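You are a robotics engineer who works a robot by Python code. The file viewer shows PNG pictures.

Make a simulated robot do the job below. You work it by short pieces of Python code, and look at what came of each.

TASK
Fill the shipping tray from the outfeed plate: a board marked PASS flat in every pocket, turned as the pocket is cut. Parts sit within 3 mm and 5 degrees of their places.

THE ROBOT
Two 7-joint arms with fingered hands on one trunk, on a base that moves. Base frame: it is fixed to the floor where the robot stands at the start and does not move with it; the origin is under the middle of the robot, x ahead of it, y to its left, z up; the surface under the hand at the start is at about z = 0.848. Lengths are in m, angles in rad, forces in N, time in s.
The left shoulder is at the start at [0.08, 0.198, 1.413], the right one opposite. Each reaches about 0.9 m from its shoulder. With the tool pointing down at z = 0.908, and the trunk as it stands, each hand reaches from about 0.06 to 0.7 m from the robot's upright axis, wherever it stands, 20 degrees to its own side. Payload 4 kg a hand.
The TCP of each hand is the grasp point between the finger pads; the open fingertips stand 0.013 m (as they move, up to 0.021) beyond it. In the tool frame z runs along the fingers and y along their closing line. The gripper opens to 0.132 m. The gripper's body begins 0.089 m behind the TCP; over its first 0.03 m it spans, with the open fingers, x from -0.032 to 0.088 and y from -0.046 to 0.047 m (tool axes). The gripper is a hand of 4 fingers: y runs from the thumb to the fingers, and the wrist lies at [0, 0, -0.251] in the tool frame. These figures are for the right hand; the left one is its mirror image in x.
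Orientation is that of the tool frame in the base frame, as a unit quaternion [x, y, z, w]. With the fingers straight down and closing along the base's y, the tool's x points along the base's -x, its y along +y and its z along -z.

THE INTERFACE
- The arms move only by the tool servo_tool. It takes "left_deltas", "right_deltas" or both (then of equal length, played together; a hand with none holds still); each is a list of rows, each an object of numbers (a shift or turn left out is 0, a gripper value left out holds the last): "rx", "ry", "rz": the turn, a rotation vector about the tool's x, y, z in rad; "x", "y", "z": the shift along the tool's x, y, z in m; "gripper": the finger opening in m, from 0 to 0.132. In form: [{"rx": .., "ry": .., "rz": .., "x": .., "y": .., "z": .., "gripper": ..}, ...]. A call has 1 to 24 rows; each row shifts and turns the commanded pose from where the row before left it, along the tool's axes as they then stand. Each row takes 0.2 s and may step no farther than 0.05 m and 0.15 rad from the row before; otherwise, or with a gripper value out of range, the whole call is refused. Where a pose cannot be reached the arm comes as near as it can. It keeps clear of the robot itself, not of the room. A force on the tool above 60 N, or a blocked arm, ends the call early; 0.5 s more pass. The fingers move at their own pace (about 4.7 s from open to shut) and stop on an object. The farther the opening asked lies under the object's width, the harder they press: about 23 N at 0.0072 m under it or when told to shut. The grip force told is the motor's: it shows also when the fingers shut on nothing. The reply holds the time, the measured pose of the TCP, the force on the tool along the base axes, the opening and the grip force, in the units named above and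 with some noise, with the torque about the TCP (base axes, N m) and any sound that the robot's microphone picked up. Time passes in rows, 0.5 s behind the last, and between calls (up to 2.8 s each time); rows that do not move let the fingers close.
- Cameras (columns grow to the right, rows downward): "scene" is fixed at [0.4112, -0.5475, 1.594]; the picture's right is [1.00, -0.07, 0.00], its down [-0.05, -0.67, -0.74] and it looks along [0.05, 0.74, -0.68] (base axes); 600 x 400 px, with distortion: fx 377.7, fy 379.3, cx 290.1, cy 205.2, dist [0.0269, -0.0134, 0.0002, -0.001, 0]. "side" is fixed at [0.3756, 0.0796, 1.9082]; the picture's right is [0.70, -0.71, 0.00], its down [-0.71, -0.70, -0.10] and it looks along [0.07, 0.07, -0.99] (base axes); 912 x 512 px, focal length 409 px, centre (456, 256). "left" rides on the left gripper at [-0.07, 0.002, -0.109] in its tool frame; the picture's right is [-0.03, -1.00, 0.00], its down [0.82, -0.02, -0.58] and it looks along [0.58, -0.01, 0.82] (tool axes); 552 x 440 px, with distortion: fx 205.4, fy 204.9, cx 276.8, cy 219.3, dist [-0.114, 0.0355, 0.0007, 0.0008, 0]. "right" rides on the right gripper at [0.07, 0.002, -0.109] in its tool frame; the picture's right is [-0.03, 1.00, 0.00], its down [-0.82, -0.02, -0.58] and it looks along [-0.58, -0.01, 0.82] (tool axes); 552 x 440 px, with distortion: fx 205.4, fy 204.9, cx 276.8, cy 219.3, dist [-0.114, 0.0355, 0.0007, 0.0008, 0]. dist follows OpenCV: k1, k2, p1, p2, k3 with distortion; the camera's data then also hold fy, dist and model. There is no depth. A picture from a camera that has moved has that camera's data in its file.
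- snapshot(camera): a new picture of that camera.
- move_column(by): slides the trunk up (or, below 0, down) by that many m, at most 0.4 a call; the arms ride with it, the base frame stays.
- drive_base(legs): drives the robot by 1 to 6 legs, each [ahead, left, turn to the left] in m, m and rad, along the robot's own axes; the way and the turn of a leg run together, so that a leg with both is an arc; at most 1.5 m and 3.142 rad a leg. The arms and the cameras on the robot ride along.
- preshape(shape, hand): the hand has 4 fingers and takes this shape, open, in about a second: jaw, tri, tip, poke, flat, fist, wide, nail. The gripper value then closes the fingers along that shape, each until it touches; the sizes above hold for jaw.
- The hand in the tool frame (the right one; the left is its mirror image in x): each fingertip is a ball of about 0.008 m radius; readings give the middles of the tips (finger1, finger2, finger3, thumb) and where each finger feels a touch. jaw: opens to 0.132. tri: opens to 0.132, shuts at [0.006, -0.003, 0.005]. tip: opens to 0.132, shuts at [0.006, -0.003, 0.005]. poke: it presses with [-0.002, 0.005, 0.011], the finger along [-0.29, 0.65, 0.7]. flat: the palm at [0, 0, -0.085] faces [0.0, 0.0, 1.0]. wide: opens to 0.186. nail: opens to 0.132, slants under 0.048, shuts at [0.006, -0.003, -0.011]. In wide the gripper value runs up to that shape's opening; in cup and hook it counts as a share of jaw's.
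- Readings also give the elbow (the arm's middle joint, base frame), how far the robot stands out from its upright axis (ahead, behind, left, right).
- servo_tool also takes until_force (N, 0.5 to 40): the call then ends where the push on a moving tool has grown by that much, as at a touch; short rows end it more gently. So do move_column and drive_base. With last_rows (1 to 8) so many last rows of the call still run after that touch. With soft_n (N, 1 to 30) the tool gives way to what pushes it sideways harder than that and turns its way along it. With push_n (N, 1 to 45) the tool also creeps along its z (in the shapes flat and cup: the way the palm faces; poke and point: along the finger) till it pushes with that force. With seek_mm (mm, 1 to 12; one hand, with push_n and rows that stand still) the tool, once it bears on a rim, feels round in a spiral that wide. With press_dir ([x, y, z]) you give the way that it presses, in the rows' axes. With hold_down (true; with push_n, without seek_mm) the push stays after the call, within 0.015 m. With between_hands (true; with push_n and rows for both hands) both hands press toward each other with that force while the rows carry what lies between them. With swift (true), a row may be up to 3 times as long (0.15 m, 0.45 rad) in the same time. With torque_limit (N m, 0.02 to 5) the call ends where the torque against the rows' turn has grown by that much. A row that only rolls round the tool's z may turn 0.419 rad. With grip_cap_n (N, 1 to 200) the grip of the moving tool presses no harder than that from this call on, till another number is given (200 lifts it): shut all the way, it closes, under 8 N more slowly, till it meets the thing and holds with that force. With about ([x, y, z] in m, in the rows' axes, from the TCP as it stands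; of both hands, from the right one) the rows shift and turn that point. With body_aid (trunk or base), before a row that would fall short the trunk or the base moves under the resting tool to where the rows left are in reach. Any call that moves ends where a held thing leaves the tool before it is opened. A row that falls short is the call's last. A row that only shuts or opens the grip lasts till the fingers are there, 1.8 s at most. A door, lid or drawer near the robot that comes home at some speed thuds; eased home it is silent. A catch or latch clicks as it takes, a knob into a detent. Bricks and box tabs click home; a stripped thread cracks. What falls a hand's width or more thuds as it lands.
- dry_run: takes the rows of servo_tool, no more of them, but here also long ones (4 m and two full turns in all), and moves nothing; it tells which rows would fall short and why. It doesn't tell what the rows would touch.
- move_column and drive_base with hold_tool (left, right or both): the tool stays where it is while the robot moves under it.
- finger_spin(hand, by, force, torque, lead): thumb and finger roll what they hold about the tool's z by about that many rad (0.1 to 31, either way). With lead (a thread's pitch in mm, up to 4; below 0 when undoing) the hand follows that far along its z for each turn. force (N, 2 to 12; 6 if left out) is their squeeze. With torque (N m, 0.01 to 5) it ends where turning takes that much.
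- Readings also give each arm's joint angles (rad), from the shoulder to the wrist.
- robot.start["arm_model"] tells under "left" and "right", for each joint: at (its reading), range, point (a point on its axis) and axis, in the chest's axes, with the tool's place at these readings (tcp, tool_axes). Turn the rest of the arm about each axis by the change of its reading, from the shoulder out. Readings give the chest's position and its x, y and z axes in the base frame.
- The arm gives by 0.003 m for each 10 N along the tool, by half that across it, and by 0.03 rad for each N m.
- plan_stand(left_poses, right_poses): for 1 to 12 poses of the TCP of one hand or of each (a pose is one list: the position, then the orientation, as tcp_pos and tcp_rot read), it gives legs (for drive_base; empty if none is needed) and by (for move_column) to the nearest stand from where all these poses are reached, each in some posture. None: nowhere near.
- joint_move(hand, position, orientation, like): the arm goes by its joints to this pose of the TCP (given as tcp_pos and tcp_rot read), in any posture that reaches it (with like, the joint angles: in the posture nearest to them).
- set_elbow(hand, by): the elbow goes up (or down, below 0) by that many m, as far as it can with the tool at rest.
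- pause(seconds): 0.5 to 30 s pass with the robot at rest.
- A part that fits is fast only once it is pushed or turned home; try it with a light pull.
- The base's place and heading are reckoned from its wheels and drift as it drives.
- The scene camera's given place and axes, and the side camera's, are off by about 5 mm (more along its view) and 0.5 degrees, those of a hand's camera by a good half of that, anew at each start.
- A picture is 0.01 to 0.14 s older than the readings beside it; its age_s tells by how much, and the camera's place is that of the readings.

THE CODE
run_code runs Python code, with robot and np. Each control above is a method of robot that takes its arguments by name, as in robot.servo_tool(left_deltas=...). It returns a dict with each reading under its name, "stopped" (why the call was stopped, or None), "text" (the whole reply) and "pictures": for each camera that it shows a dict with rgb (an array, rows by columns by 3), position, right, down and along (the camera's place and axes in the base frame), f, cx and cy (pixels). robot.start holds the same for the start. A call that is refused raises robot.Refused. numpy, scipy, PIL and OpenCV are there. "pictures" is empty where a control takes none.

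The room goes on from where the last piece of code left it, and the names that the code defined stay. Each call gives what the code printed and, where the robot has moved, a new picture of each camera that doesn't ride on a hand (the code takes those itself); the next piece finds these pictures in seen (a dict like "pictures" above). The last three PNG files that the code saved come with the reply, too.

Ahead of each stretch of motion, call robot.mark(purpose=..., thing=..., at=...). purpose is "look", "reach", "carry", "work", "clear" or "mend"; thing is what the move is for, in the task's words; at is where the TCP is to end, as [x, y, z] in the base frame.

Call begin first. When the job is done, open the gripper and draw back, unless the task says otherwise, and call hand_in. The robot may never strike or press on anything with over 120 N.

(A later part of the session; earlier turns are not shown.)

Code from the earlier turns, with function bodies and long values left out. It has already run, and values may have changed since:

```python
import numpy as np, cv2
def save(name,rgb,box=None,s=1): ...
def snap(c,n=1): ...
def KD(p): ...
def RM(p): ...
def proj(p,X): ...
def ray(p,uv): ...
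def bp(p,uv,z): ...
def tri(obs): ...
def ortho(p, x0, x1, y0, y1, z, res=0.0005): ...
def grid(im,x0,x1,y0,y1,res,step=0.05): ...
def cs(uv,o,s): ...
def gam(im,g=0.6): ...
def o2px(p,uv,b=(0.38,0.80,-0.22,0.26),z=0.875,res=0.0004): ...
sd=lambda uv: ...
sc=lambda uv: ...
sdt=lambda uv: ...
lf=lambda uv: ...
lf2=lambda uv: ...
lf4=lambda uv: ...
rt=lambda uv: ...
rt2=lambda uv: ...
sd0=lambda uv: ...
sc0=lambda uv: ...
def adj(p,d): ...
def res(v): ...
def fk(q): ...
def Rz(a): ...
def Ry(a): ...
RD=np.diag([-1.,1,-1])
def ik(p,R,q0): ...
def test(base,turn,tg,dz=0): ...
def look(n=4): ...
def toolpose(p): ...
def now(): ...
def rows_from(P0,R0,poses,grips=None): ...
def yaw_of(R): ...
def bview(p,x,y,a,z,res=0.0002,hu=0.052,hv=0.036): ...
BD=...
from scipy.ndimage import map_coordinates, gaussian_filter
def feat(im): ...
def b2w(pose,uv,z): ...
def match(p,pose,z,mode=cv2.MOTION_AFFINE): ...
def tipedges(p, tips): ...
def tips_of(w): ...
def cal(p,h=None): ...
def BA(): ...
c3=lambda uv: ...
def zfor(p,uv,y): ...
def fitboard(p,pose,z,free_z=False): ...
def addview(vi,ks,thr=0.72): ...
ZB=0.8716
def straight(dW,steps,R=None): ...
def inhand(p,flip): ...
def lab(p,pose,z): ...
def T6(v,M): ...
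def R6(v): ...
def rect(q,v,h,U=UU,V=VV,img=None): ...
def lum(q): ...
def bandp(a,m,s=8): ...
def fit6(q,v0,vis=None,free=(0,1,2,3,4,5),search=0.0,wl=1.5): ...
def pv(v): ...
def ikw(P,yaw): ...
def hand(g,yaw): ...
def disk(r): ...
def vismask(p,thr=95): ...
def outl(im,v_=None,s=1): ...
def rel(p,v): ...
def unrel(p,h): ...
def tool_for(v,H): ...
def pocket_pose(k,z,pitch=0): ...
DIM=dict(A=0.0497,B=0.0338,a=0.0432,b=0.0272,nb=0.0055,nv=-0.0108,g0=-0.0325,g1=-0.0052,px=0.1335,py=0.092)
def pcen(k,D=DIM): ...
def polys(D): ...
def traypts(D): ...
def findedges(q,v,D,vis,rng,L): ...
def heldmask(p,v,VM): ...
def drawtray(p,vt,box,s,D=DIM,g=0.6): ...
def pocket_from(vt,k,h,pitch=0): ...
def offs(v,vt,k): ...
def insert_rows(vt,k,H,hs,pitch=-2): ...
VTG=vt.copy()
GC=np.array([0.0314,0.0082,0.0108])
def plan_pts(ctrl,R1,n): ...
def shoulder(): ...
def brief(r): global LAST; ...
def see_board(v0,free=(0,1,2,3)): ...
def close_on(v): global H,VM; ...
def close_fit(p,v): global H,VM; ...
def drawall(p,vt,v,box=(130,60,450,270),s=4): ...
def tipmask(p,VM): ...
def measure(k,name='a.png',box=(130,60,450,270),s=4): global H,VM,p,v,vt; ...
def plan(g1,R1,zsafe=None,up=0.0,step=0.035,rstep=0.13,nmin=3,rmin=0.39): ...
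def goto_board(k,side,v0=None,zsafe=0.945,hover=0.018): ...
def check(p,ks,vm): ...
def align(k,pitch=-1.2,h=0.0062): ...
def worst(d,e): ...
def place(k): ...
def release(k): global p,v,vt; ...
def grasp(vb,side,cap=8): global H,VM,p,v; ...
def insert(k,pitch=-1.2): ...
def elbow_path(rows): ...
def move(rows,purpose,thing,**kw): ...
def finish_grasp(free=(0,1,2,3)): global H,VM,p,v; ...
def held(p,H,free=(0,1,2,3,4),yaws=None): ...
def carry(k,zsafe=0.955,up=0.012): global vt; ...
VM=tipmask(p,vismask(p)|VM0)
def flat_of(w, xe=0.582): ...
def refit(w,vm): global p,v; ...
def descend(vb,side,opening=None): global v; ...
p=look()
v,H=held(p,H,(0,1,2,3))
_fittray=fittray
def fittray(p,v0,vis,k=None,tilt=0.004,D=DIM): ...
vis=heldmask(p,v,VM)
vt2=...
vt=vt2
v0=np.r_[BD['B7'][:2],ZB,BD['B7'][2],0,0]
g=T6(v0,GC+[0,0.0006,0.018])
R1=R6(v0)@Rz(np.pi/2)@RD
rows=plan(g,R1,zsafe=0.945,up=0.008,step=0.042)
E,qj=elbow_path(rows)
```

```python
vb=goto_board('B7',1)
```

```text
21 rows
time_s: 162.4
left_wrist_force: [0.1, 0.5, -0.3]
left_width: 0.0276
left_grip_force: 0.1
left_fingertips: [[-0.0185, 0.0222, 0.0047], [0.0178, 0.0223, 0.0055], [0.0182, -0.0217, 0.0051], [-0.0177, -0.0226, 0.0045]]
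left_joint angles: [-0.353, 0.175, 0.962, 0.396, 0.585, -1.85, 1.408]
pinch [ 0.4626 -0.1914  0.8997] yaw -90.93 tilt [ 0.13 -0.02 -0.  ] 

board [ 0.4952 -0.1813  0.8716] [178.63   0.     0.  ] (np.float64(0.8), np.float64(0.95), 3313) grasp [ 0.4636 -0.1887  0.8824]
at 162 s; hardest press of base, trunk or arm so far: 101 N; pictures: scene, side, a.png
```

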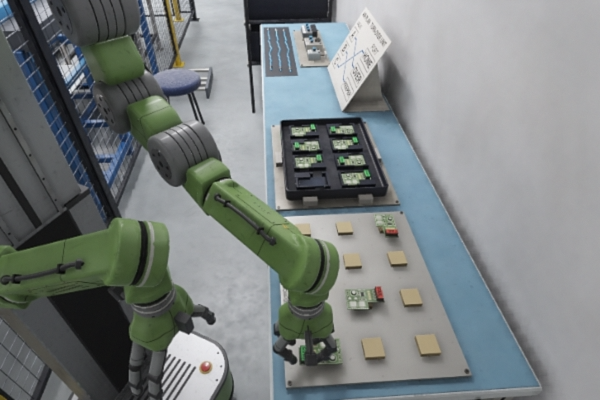

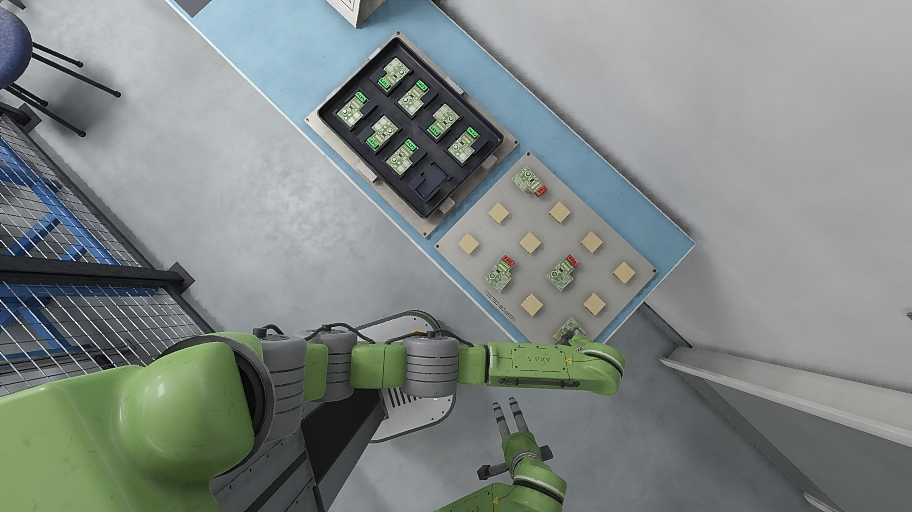

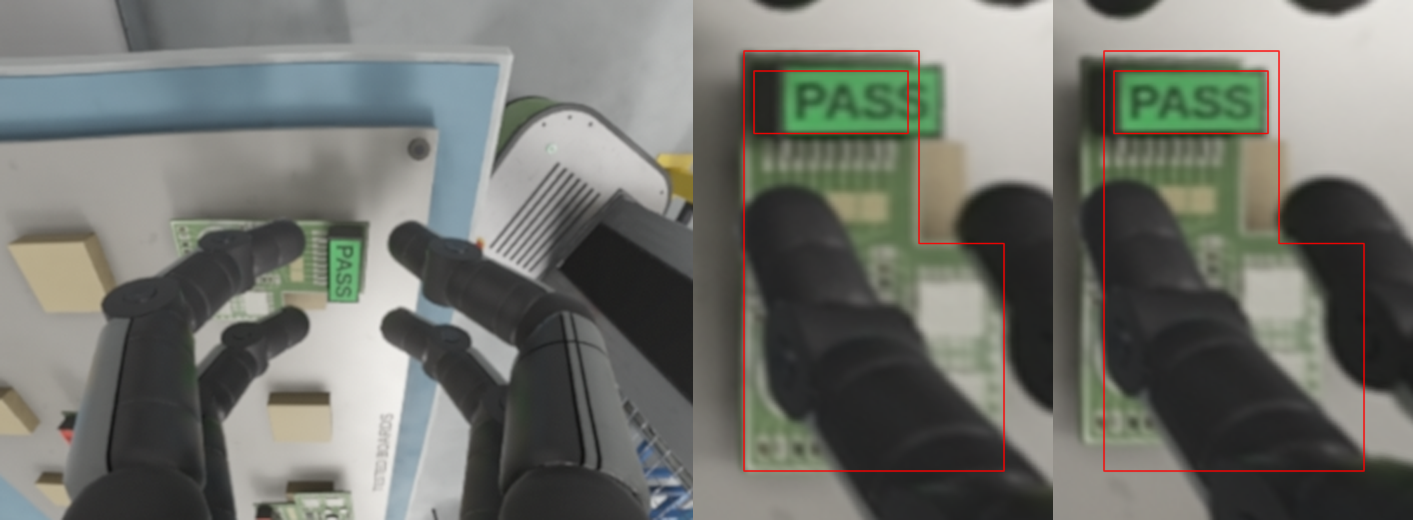

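```python
descend(vb,1); finish_grasp()
```

```text
time_s: 164.3
left_wrist_force: [0.3, -0.1, -0.6]
left_width: 0.0278
left_grip_force: 0.0
left_fingertips: [[-0.0185, 0.0222, 0.0047], [0.0181, 0.022, 0.005], [0.0182, -0.0217, 0.0051], [-0.0177, -0.0226, 0.0045]]
left_joint angles: [-0.346, 0.197, 0.908, 0.391, 0.56, -1.799, 1.377]
stopped in row 7 (left hand): the force on the tool changed by as much as was asked; the commanded pose now lies on the row's line, as far along as the tool got
pinch [ 0.4644 -0.188   0.8837] yaw -90.83 tilt [ 0.08 -0.11 -0.  ] 

down [ 0.4938 -0.1799  0.8719] [178.71   0.     0.  ] (np.float64(0.76), np.float64(0.96), 2505) pinch in board [0.0292 0.0088 0.0118]
time_s: 166.2
left_wrist_force: [0.6, 0.1, 0.3]
left_mean force: [-0.01, -0.01, 0.06]
left_width: 0.0077
left_grip_force: 5.7
left_fingertips: [[-0.0179, 0.0132, 0.0054], [0.0178, 0.0113, 0.0051], [0.0179, -0.012, 0.0057], [-0.019, -0.0118, 0.0055]]
left_touch: [[-0.0159, 0.008, 0.0047], [0.0151, 0.0062, 0.0043], [0.0153, -0.0081, 0.005], [-0.0164, -0.006, 0.0048]]
left_joint angles: [-0.346, 0.197, 0.908, 0.391, 0.56, -1.798, 1.377]
pinch [ 0.4643 -0.1879  0.8836] yaw -90.83 tilt [ 0.07 -0.12 -0.  ] 

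held [ 0.496  -0.1782  0.8723] [181.7   0.    0. ] (np.float64(0.74), np.float64(0.93), 2775) pinch in board [0.032  0.0087 0.0113]
at 166 s; hardest press of base, trunk or arm so far: 101 N; pictures: scene, side, b.png
```

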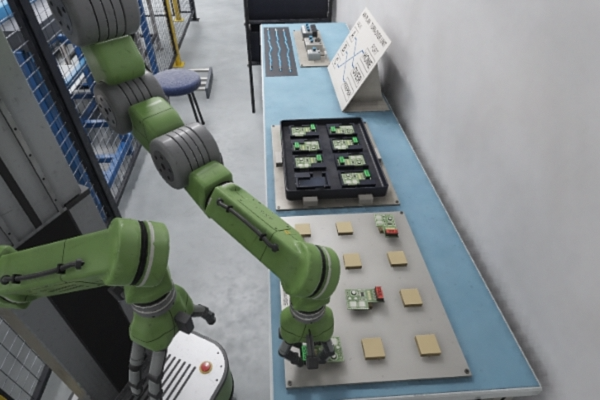

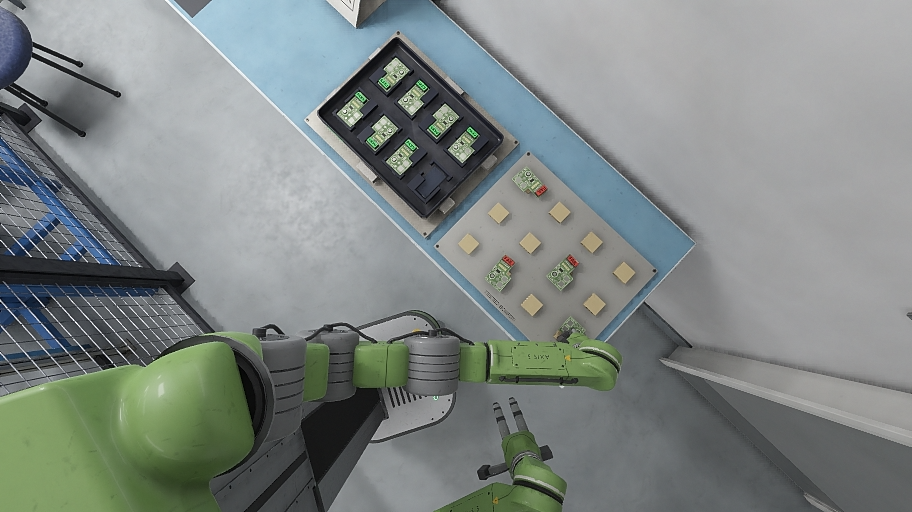

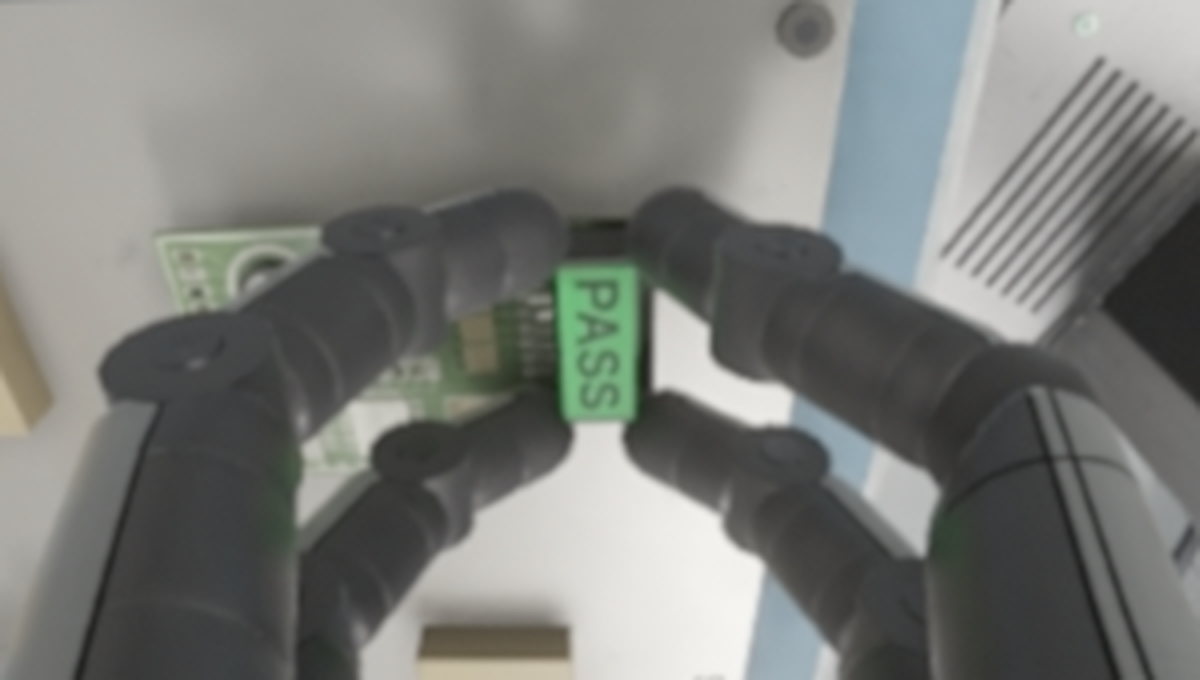

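```python
p=look(); v,H=held(p,H,(0,1,2,3,4,5))
t=pocket_from(VTG.copy(),'N1',0.010,np.radians(-0.7)); t[2]=0.8963; g,R1=tool_for(t,H)
rows=plan(g,R1,zsafe=0.955,up=0.012,step=0.038)
E,qj=elbow_path(rows); print(g,np.degrees(yaw_of(R1)),len(rows)); print(np.round(E,3).tolist()); print(np.round(qj,2))
assert (E[:,1]+np.clip(E[:,0],0,0.05)*0.5).min()>0.15 and abs(np.degrees(v[4:6])).max()<4
carry('N1')
```

```text
held [ 0.4961 -0.1782  0.8723] [-178.39    0.14   -0.01] (np.float64(0.75), np.float64(0.94), 2761) pinch in board [0.032  0.0088 0.0115]
[0.5008 0.3333 0.9083] -92.09410806330011 19
[[0.109, 0.186], [0.105, 0.188], [0.096, 0.192], [0.083, 0.196], [0.068, 0.199], [0.053, 0.2], [0.04, 0.199], [0.03, 0.195], [0.021, 0.19], [0.016, 0.184], [0.013, 0.177], [0.013, 0.17], [0.016, 0.164], [0.021, 0.159], [0.027, 0.156], [0.034, 0.155], [0.042, 0.156], [0.045, 0.158], [0.046, 0.158]]
[ 0.87 -0.31  1.18  0.81  0.71 -2.09  0.29]
19 rows
time_s: 170.9
left_wrist_force: [0.0, 0.0, 0.3]
left_width: 0.0083
left_grip_force: 8.3
left_fingertips: [[-0.0179, 0.0132, 0.0054], [0.0178, 0.0113, 0.0051], [0.0179, -0.012, 0.0057], [-0.0178, -0.011, 0.0046]]
left_touch: [[-0.0146, 0.0086, 0.0045], [0.0155, 0.0061, 0.0053], [0.015, -0.0082, 0.006], [-0.0162, -0.0057, 0.0047]]
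left_joint angles: [0.862, -0.326, 1.237, 0.764, 0.707, -2.08, 0.29]
pinch [0.503  0.3331 0.909 ] yaw -92.23 tilt [-0.71 -0.31  0.  ] 

held [0.5348 0.3424 0.8974] [-179.11   -0.56    0.65] (np.float64(0.76), np.float64(0.95), 2755) pinch in board [0.0321 0.009  0.0112]
tray [0.5992 0.4816 0.8853] [ 0.3  -0.22 -0.06] (317, 0.27)
N1 board off pocket mm [-2.3  0.8 12.2] deg [ 0.59 -0.78  0.59]
at 171 s; hardest press of base, trunk or arm so far: 101 N; pictures: scene, side, a.png
```

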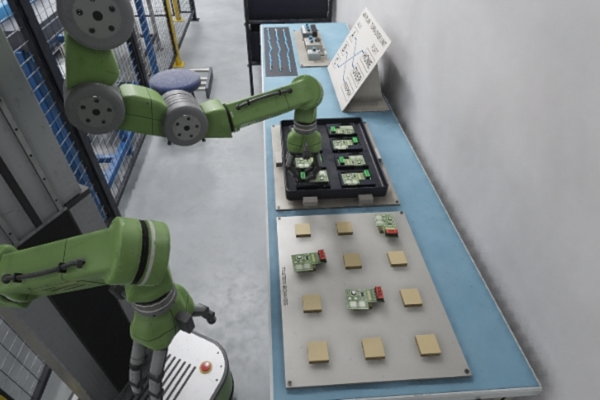

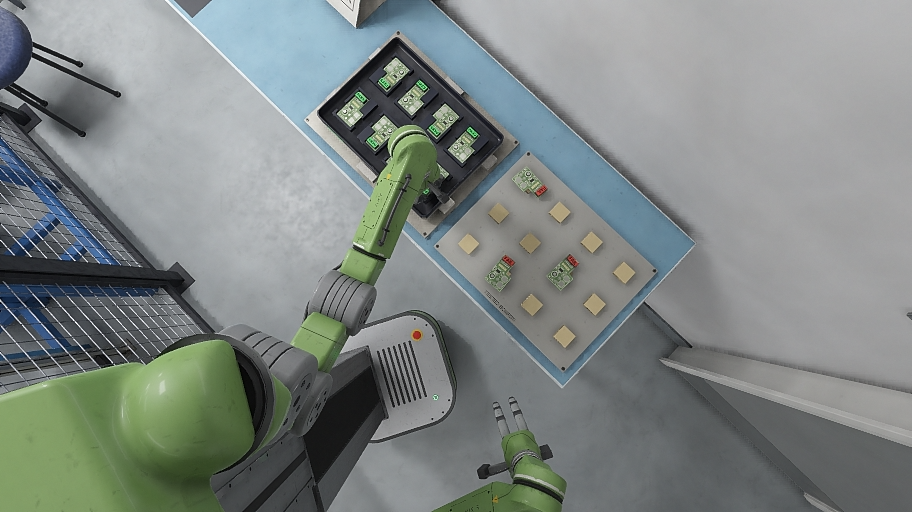

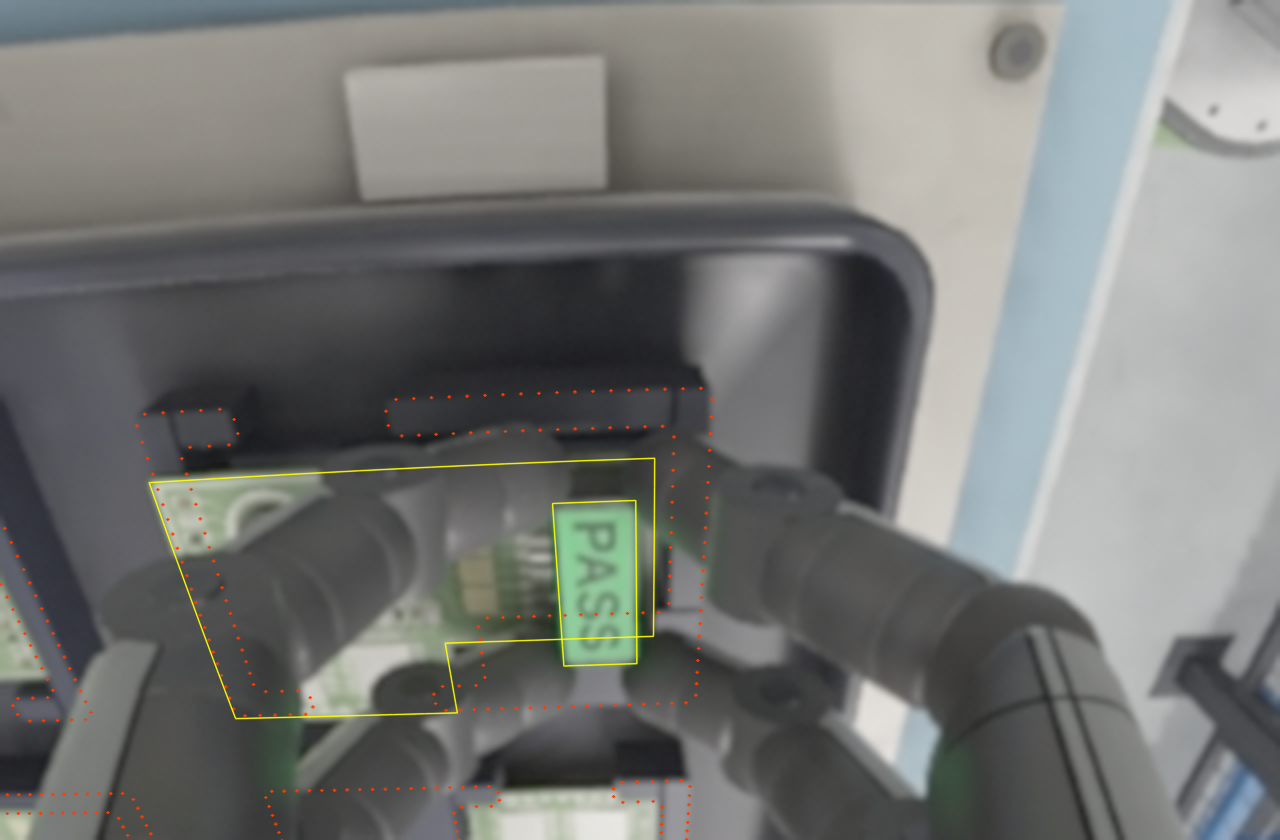

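```python
place('N1')
```

```text
N1 board off pocket mm [-2.3  0.8 12.2] deg [ 0.59 -0.78  0.59]
time_s: 172.0
left_wrist_force: [0.2, 0.8, -0.9]
left_width: 0.0079
left_grip_force: 8.1
left_fingertips: [[-0.0179, 0.0132, 0.0054], [0.0178, 0.0113, 0.0051], [0.0173, -0.0111, 0.0055], [-0.0178, -0.011, 0.0046]]
left_touch: [[-0.0157, 0.0081, 0.0053], [0.0148, 0.0079, 0.0048], [0.0148, -0.008, 0.0048], [-0.0164, -0.0061, 0.0053]]
left_joint angles: [0.862, -0.332, 1.222, 0.773, 0.688, -2.061, 0.269]
pinch [0.5015 0.3327 0.904 ] yaw -92.84 tilt [-0.86  0.16 -0.  ] 

held [0.5335 0.3414 0.8921] [-180.28   -1.25    0.47] (np.float64(0.74), np.float64(0.95), 2762) pinch in board [0.0323 0.0089 0.0112]
tray [0.6    0.4804 0.8856] [ 0.18 -0.08 -0.29] (292, 0.24)
N1 board off pocket mm [-0.5  0.8  5.9] deg [-0.45 -1.33  0.18]
N1 board off pocket mm [-0.5  0.8  5.9] deg [-0.45 -1.33  0.18]
time_s: 173.8
left_wrist_force: [-0.3, 0.8, 0.6]
left_width: 0.0079
left_grip_force: 8.2
left_fingertips: [[-0.0179, 0.0132, 0.0054], [0.0178, 0.0113, 0.0051], [0.0179, -0.0125, 0.0049], [-0.0178, -0.011, 0.0046]]
left_touch: [[-0.0157, 0.008, 0.005], [0.016, 0.007, 0.005], [0.015, -0.0073, 0.0051], [-0.0152, -0.0065, 0.0055]]
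left_joint angles: [0.867, -0.333, 1.206, 0.78, 0.675, -2.033, 0.25]
stopped in row 7 (left hand): the force on the tool changed by as much as was asked; the commanded pose now lies on the row's line, as far along as the tool got
pinch [0.5    0.3349 0.8983] yaw -92.82 tilt [-0.36  0.19 -0.  ] 

held [0.5321 0.3437 0.8867] [179.78  -0.61   0.43] (np.float64(0.75), np.float64(0.95), 2762) pinch in board [0.0322 0.009  0.0112]
tray [0.5991 0.4814 0.8862] [ 0.29 -0.09 -0.34] (261, 0.25)
N1 board off pocket mm [ 0.3 -0.6 -0.3] deg [-0.5  -0.71  0.09]
time_s: 175.5
left_wrist_force: [-0.8, -0.8, -0.1]
left_width: 0.0262
left_grip_force: 0.1
left_fingertips: [[-0.0185, 0.0231, 0.0053], [0.0178, 0.0211, 0.0055], [0.0172, -0.0207, 0.0058], [-0.0194, -0.0207, 0.0062]]
left_joint angles: [0.867, -0.333, 1.21, 0.78, 0.677, -2.039, 0.251]
pinch [0.501  0.3349 0.8996] yaw -92.80 tilt [-0.38  0.17 -0.  ] 

(np.float64(0.74), np.float64(0.95), 2195)
N1 board off pocket mm [ 1.  -0.3 -4.2] deg [-0.21 -0.31  0.54]
at 176 s; hardest press of base, trunk or arm so far: 101 N; pictures: scene, side, a.png, b.png
```

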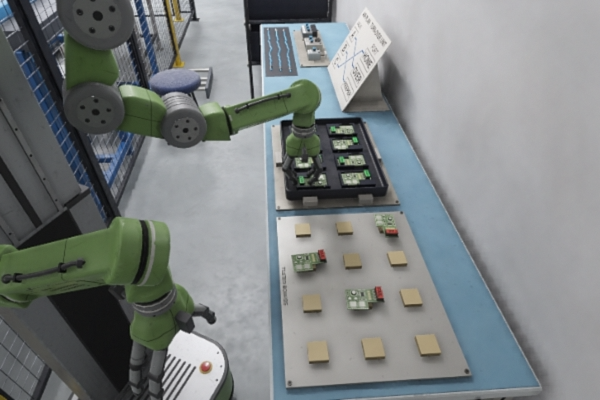

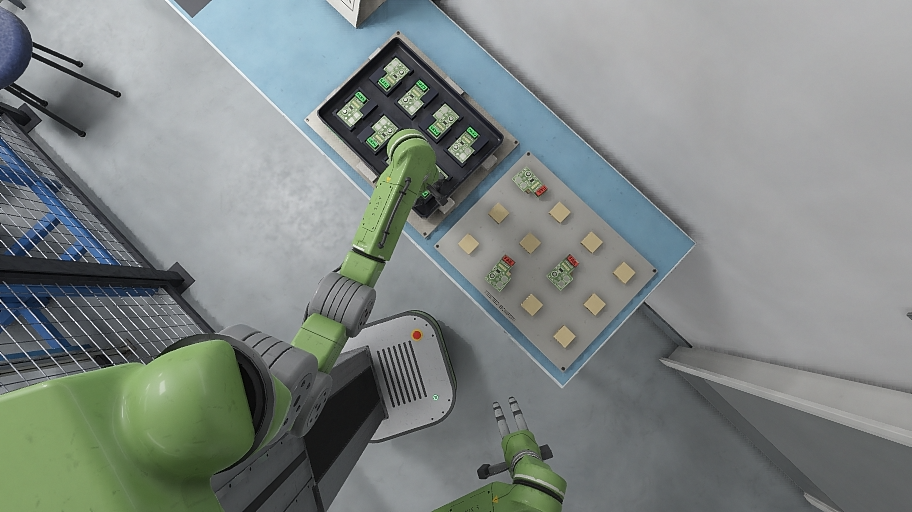

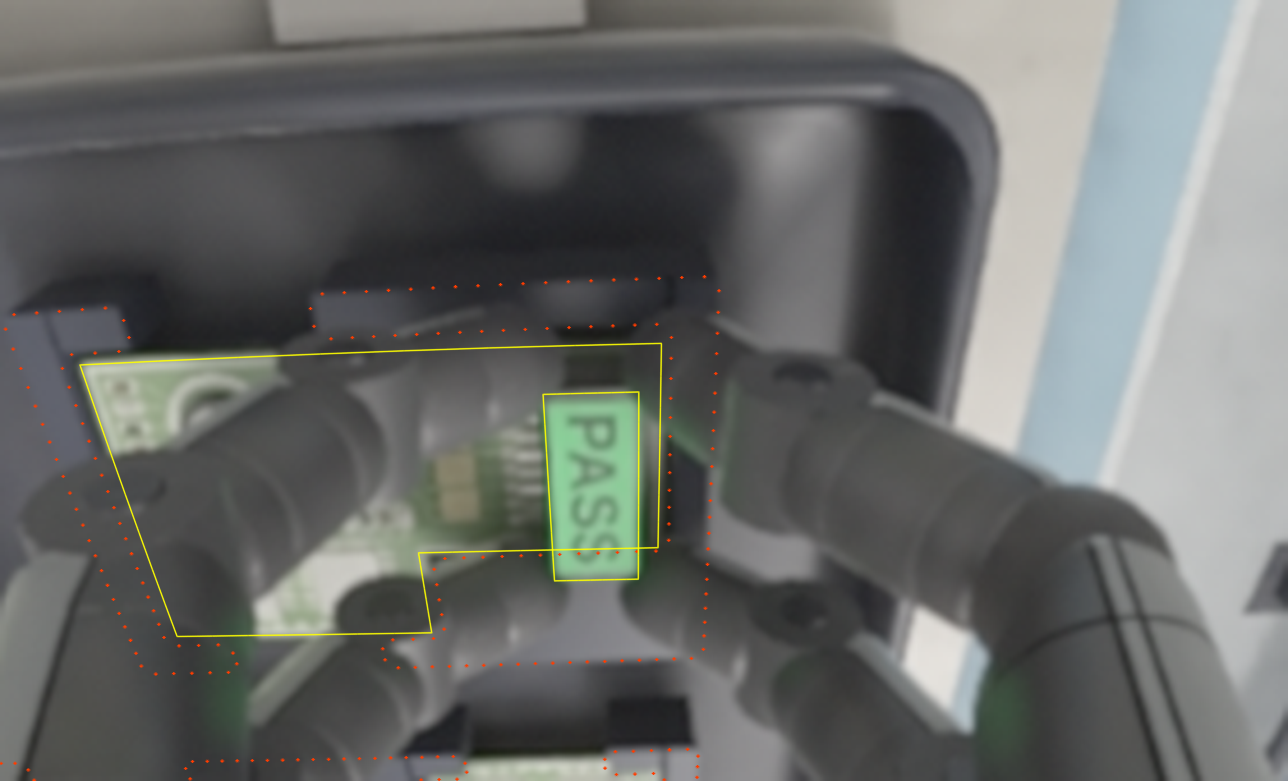

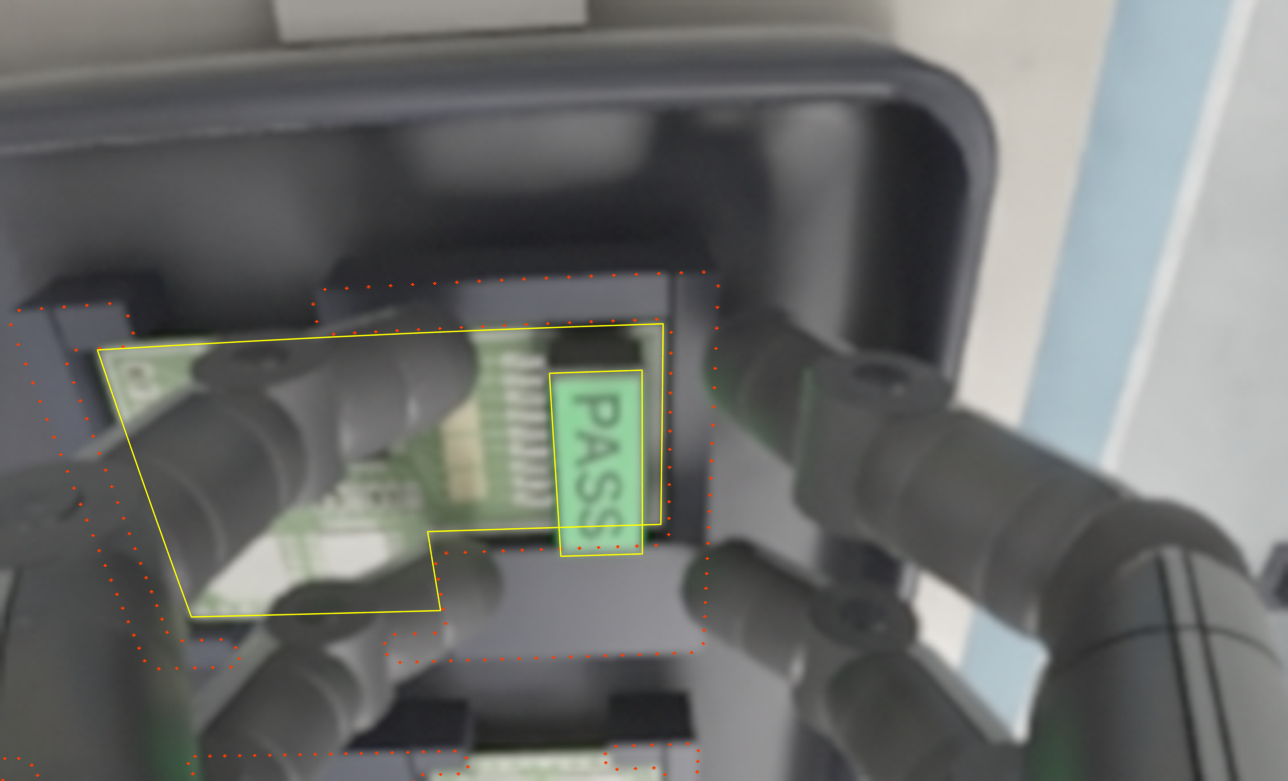

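```python
P0,R0=now()
def retreat(end):
    end=np.array(end); a=P0; b=P0+[0,0,0.09]; 
    u=np.cumsum([.25,.6,1,1,1,1,1,1,.7,.35]); u/=u[-1]
    t=np.linspace(0,1,400)[:,None]; G=(1-t)**2*a+2*t*(1-t)*b+t**2*end
    c=np.r_[0,np.cumsum(np.linalg.norm(np.diff(G,axis=0),axis=1))]
    idx=np.minimum(np.searchsorted(c,u*c[-1]-1e-9),len(c)-1)
    rows=rows_from(P0,R0,[(G[i],R0) for i in idx]); rows[3]['gripper']=0.09
    return rows,G[idx]
for end in [(0.52,0.25,1.04),(0.53,0.24,1.03),(0.501,0.335,1.05),(0.54,0.28,1.04)]:
    rows,G=retreat(end); E,qj=elbow_path(rows)
    print(end,np.round(E[[0,4,-1]],3).tolist(),(E[:,1]+np.clip(E[:,0],0,0.05)*0.5).min(),np.round(qj,2),np.round(G[:4,2],3))
```

```text
(0.52, 0.25, 1.04) [[0.043, 0.156], [0.033, 0.149], [0.023, 0.155]] 0.16359596509257046 [ 0.65 -0.43  1.66  0.66  0.93 -2.43  0.72] [0.91  0.923 0.944 0.965]
(0.53, 0.24, 1.03) [[0.043, 0.156], [0.034, 0.151], [0.027, 0.161]] 0.16721758800055747 [ 0.62 -0.38  1.61  0.64  0.9  -2.39  0.72] [0.91  0.923 0.945 0.965]
(0.501, 0.335, 1.05) [[0.043, 0.156], [0.038, 0.15], [0.037, 0.148]] 0.16602631927503747 [ 0.87 -0.4   1.66  0.65  0.96 -2.47  0.53] [0.91  0.921 0.939 0.957]
(0.54, 0.28, 1.04) [[0.043, 0.156], [0.038, 0.153], [0.044, 0.167]] 0.1720294507463788 [ 0.71 -0.28  1.58  0.58  0.91 -2.41  0.64] [0.91  0.922 0.942 0.961]
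at 176 s; hardest press of base, trunk or arm so far: 101 N; pictures: none, as the robot has not moved
```

```python
rows,G=retreat((0.53,0.24,1.03)); rows[3]['gripper']=0.10
move(rows,"clear","shipping tray")
p=look(8); save('a.png',gam(p['rgb'],0.7),(0,0,552,440),2)
sd=np.mean([robot.snapshot(camera='side')['pictures']['side']['rgb'].astype(np.float32) for _ in range(8)],0)
save('b.png',gam(sd,0.7),(300,25,530,245),5)
sc_=np.mean([robot.snapshot(camera='scene')['pictures']['scene']['rgb'].astype(np.float32) for _ in range(8)],0)
save('c.png',gam(sc_,0.7),(260,100,420,220),7)
```

```text
time_s: 178.1
left_wrist_force: [-0.2, 0.1, 0.3]
left_width: 0.0988
left_grip_force: 0.0
left_fingertips: [[-0.0176, 0.0584, 0.0051], [0.0178, 0.0573, 0.0066], [0.0174, -0.058, 0.0059], [-0.0194, -0.0576, 0.0055]]
left_joint angles: [0.618, -0.377, 1.525, 0.759, 0.942, -2.454, 0.771]
pinch [0.5287 0.2378 1.0259] yaw -92.42 tilt [-0.17  0.35 -0.  ]
at 178 s; hardest press of base, trunk or arm so far: 101 N; pictures: scene, side, a.png, b.png, c.png
```

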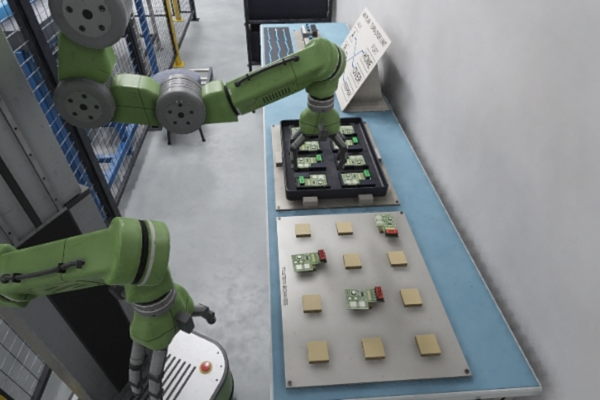

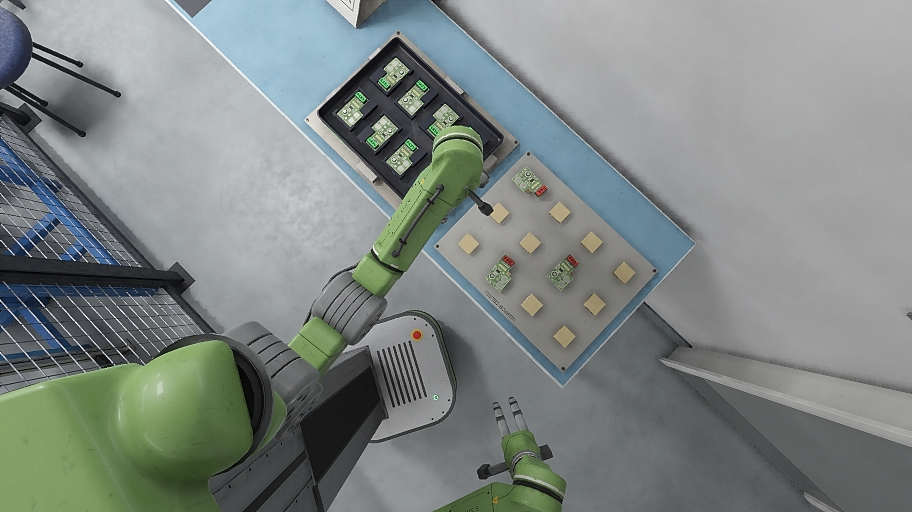

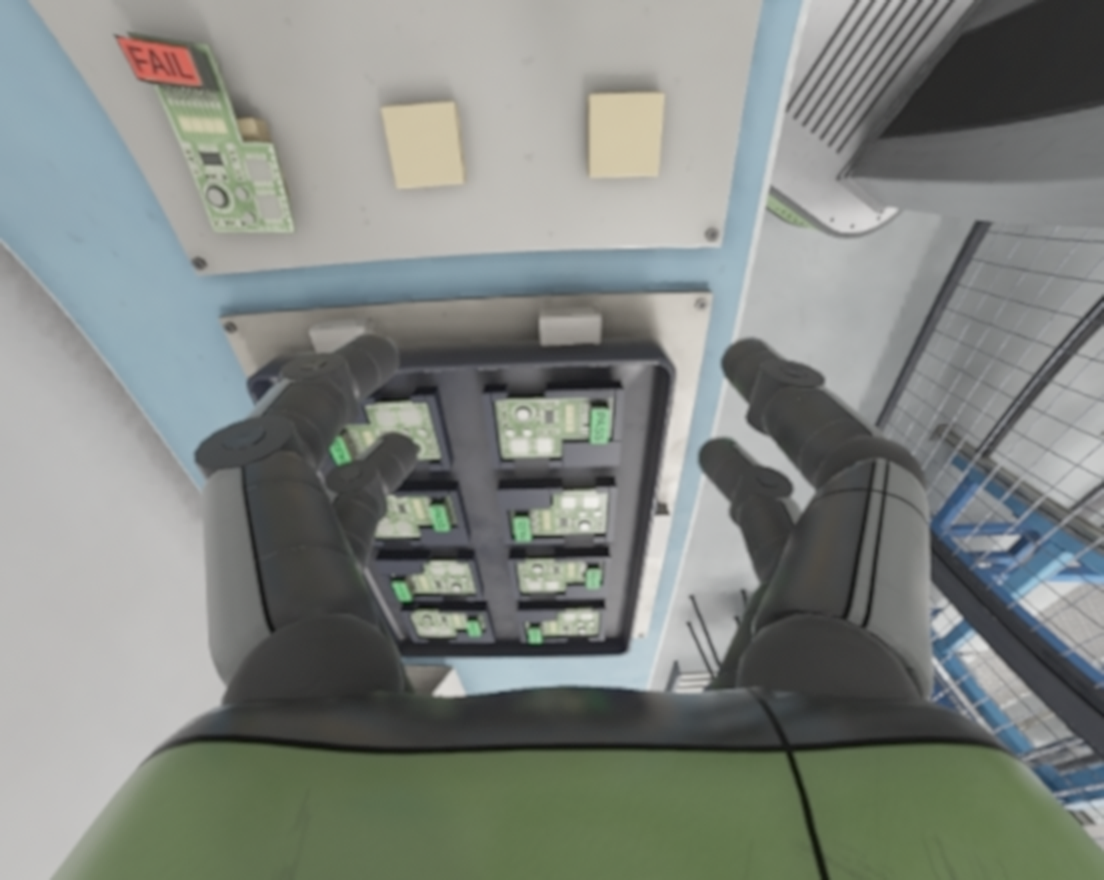

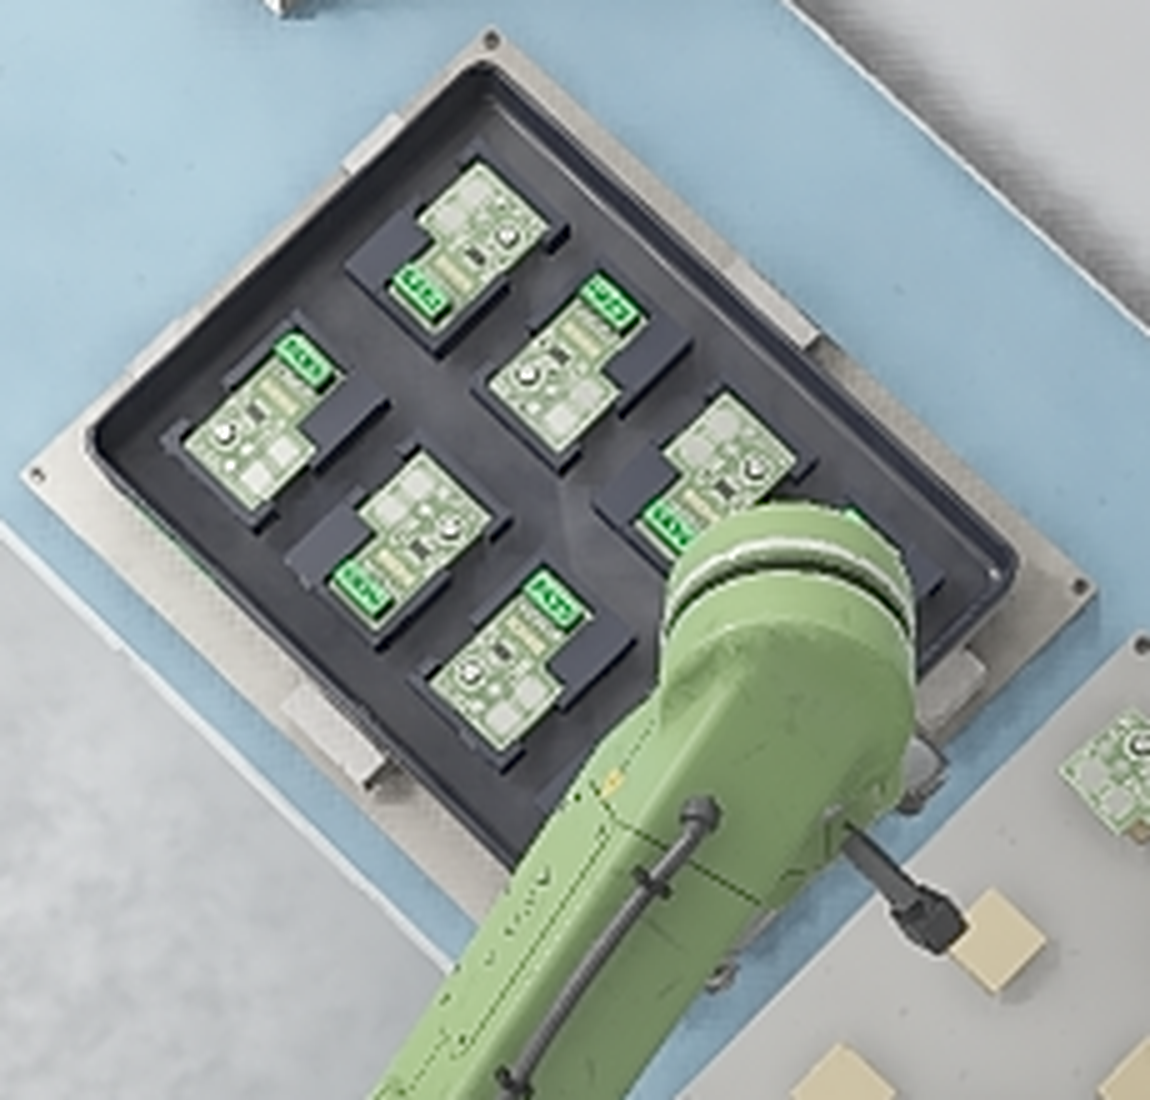

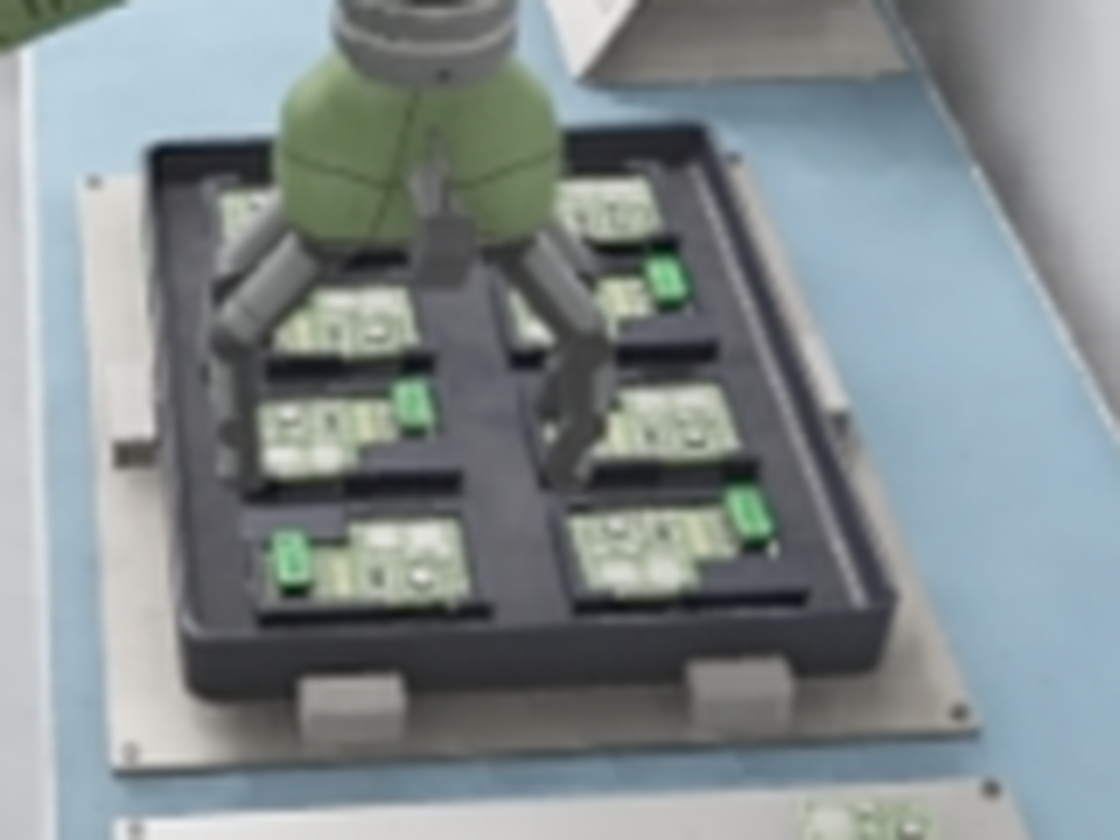

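Request:
hand_in()

```text
Handed in.
```

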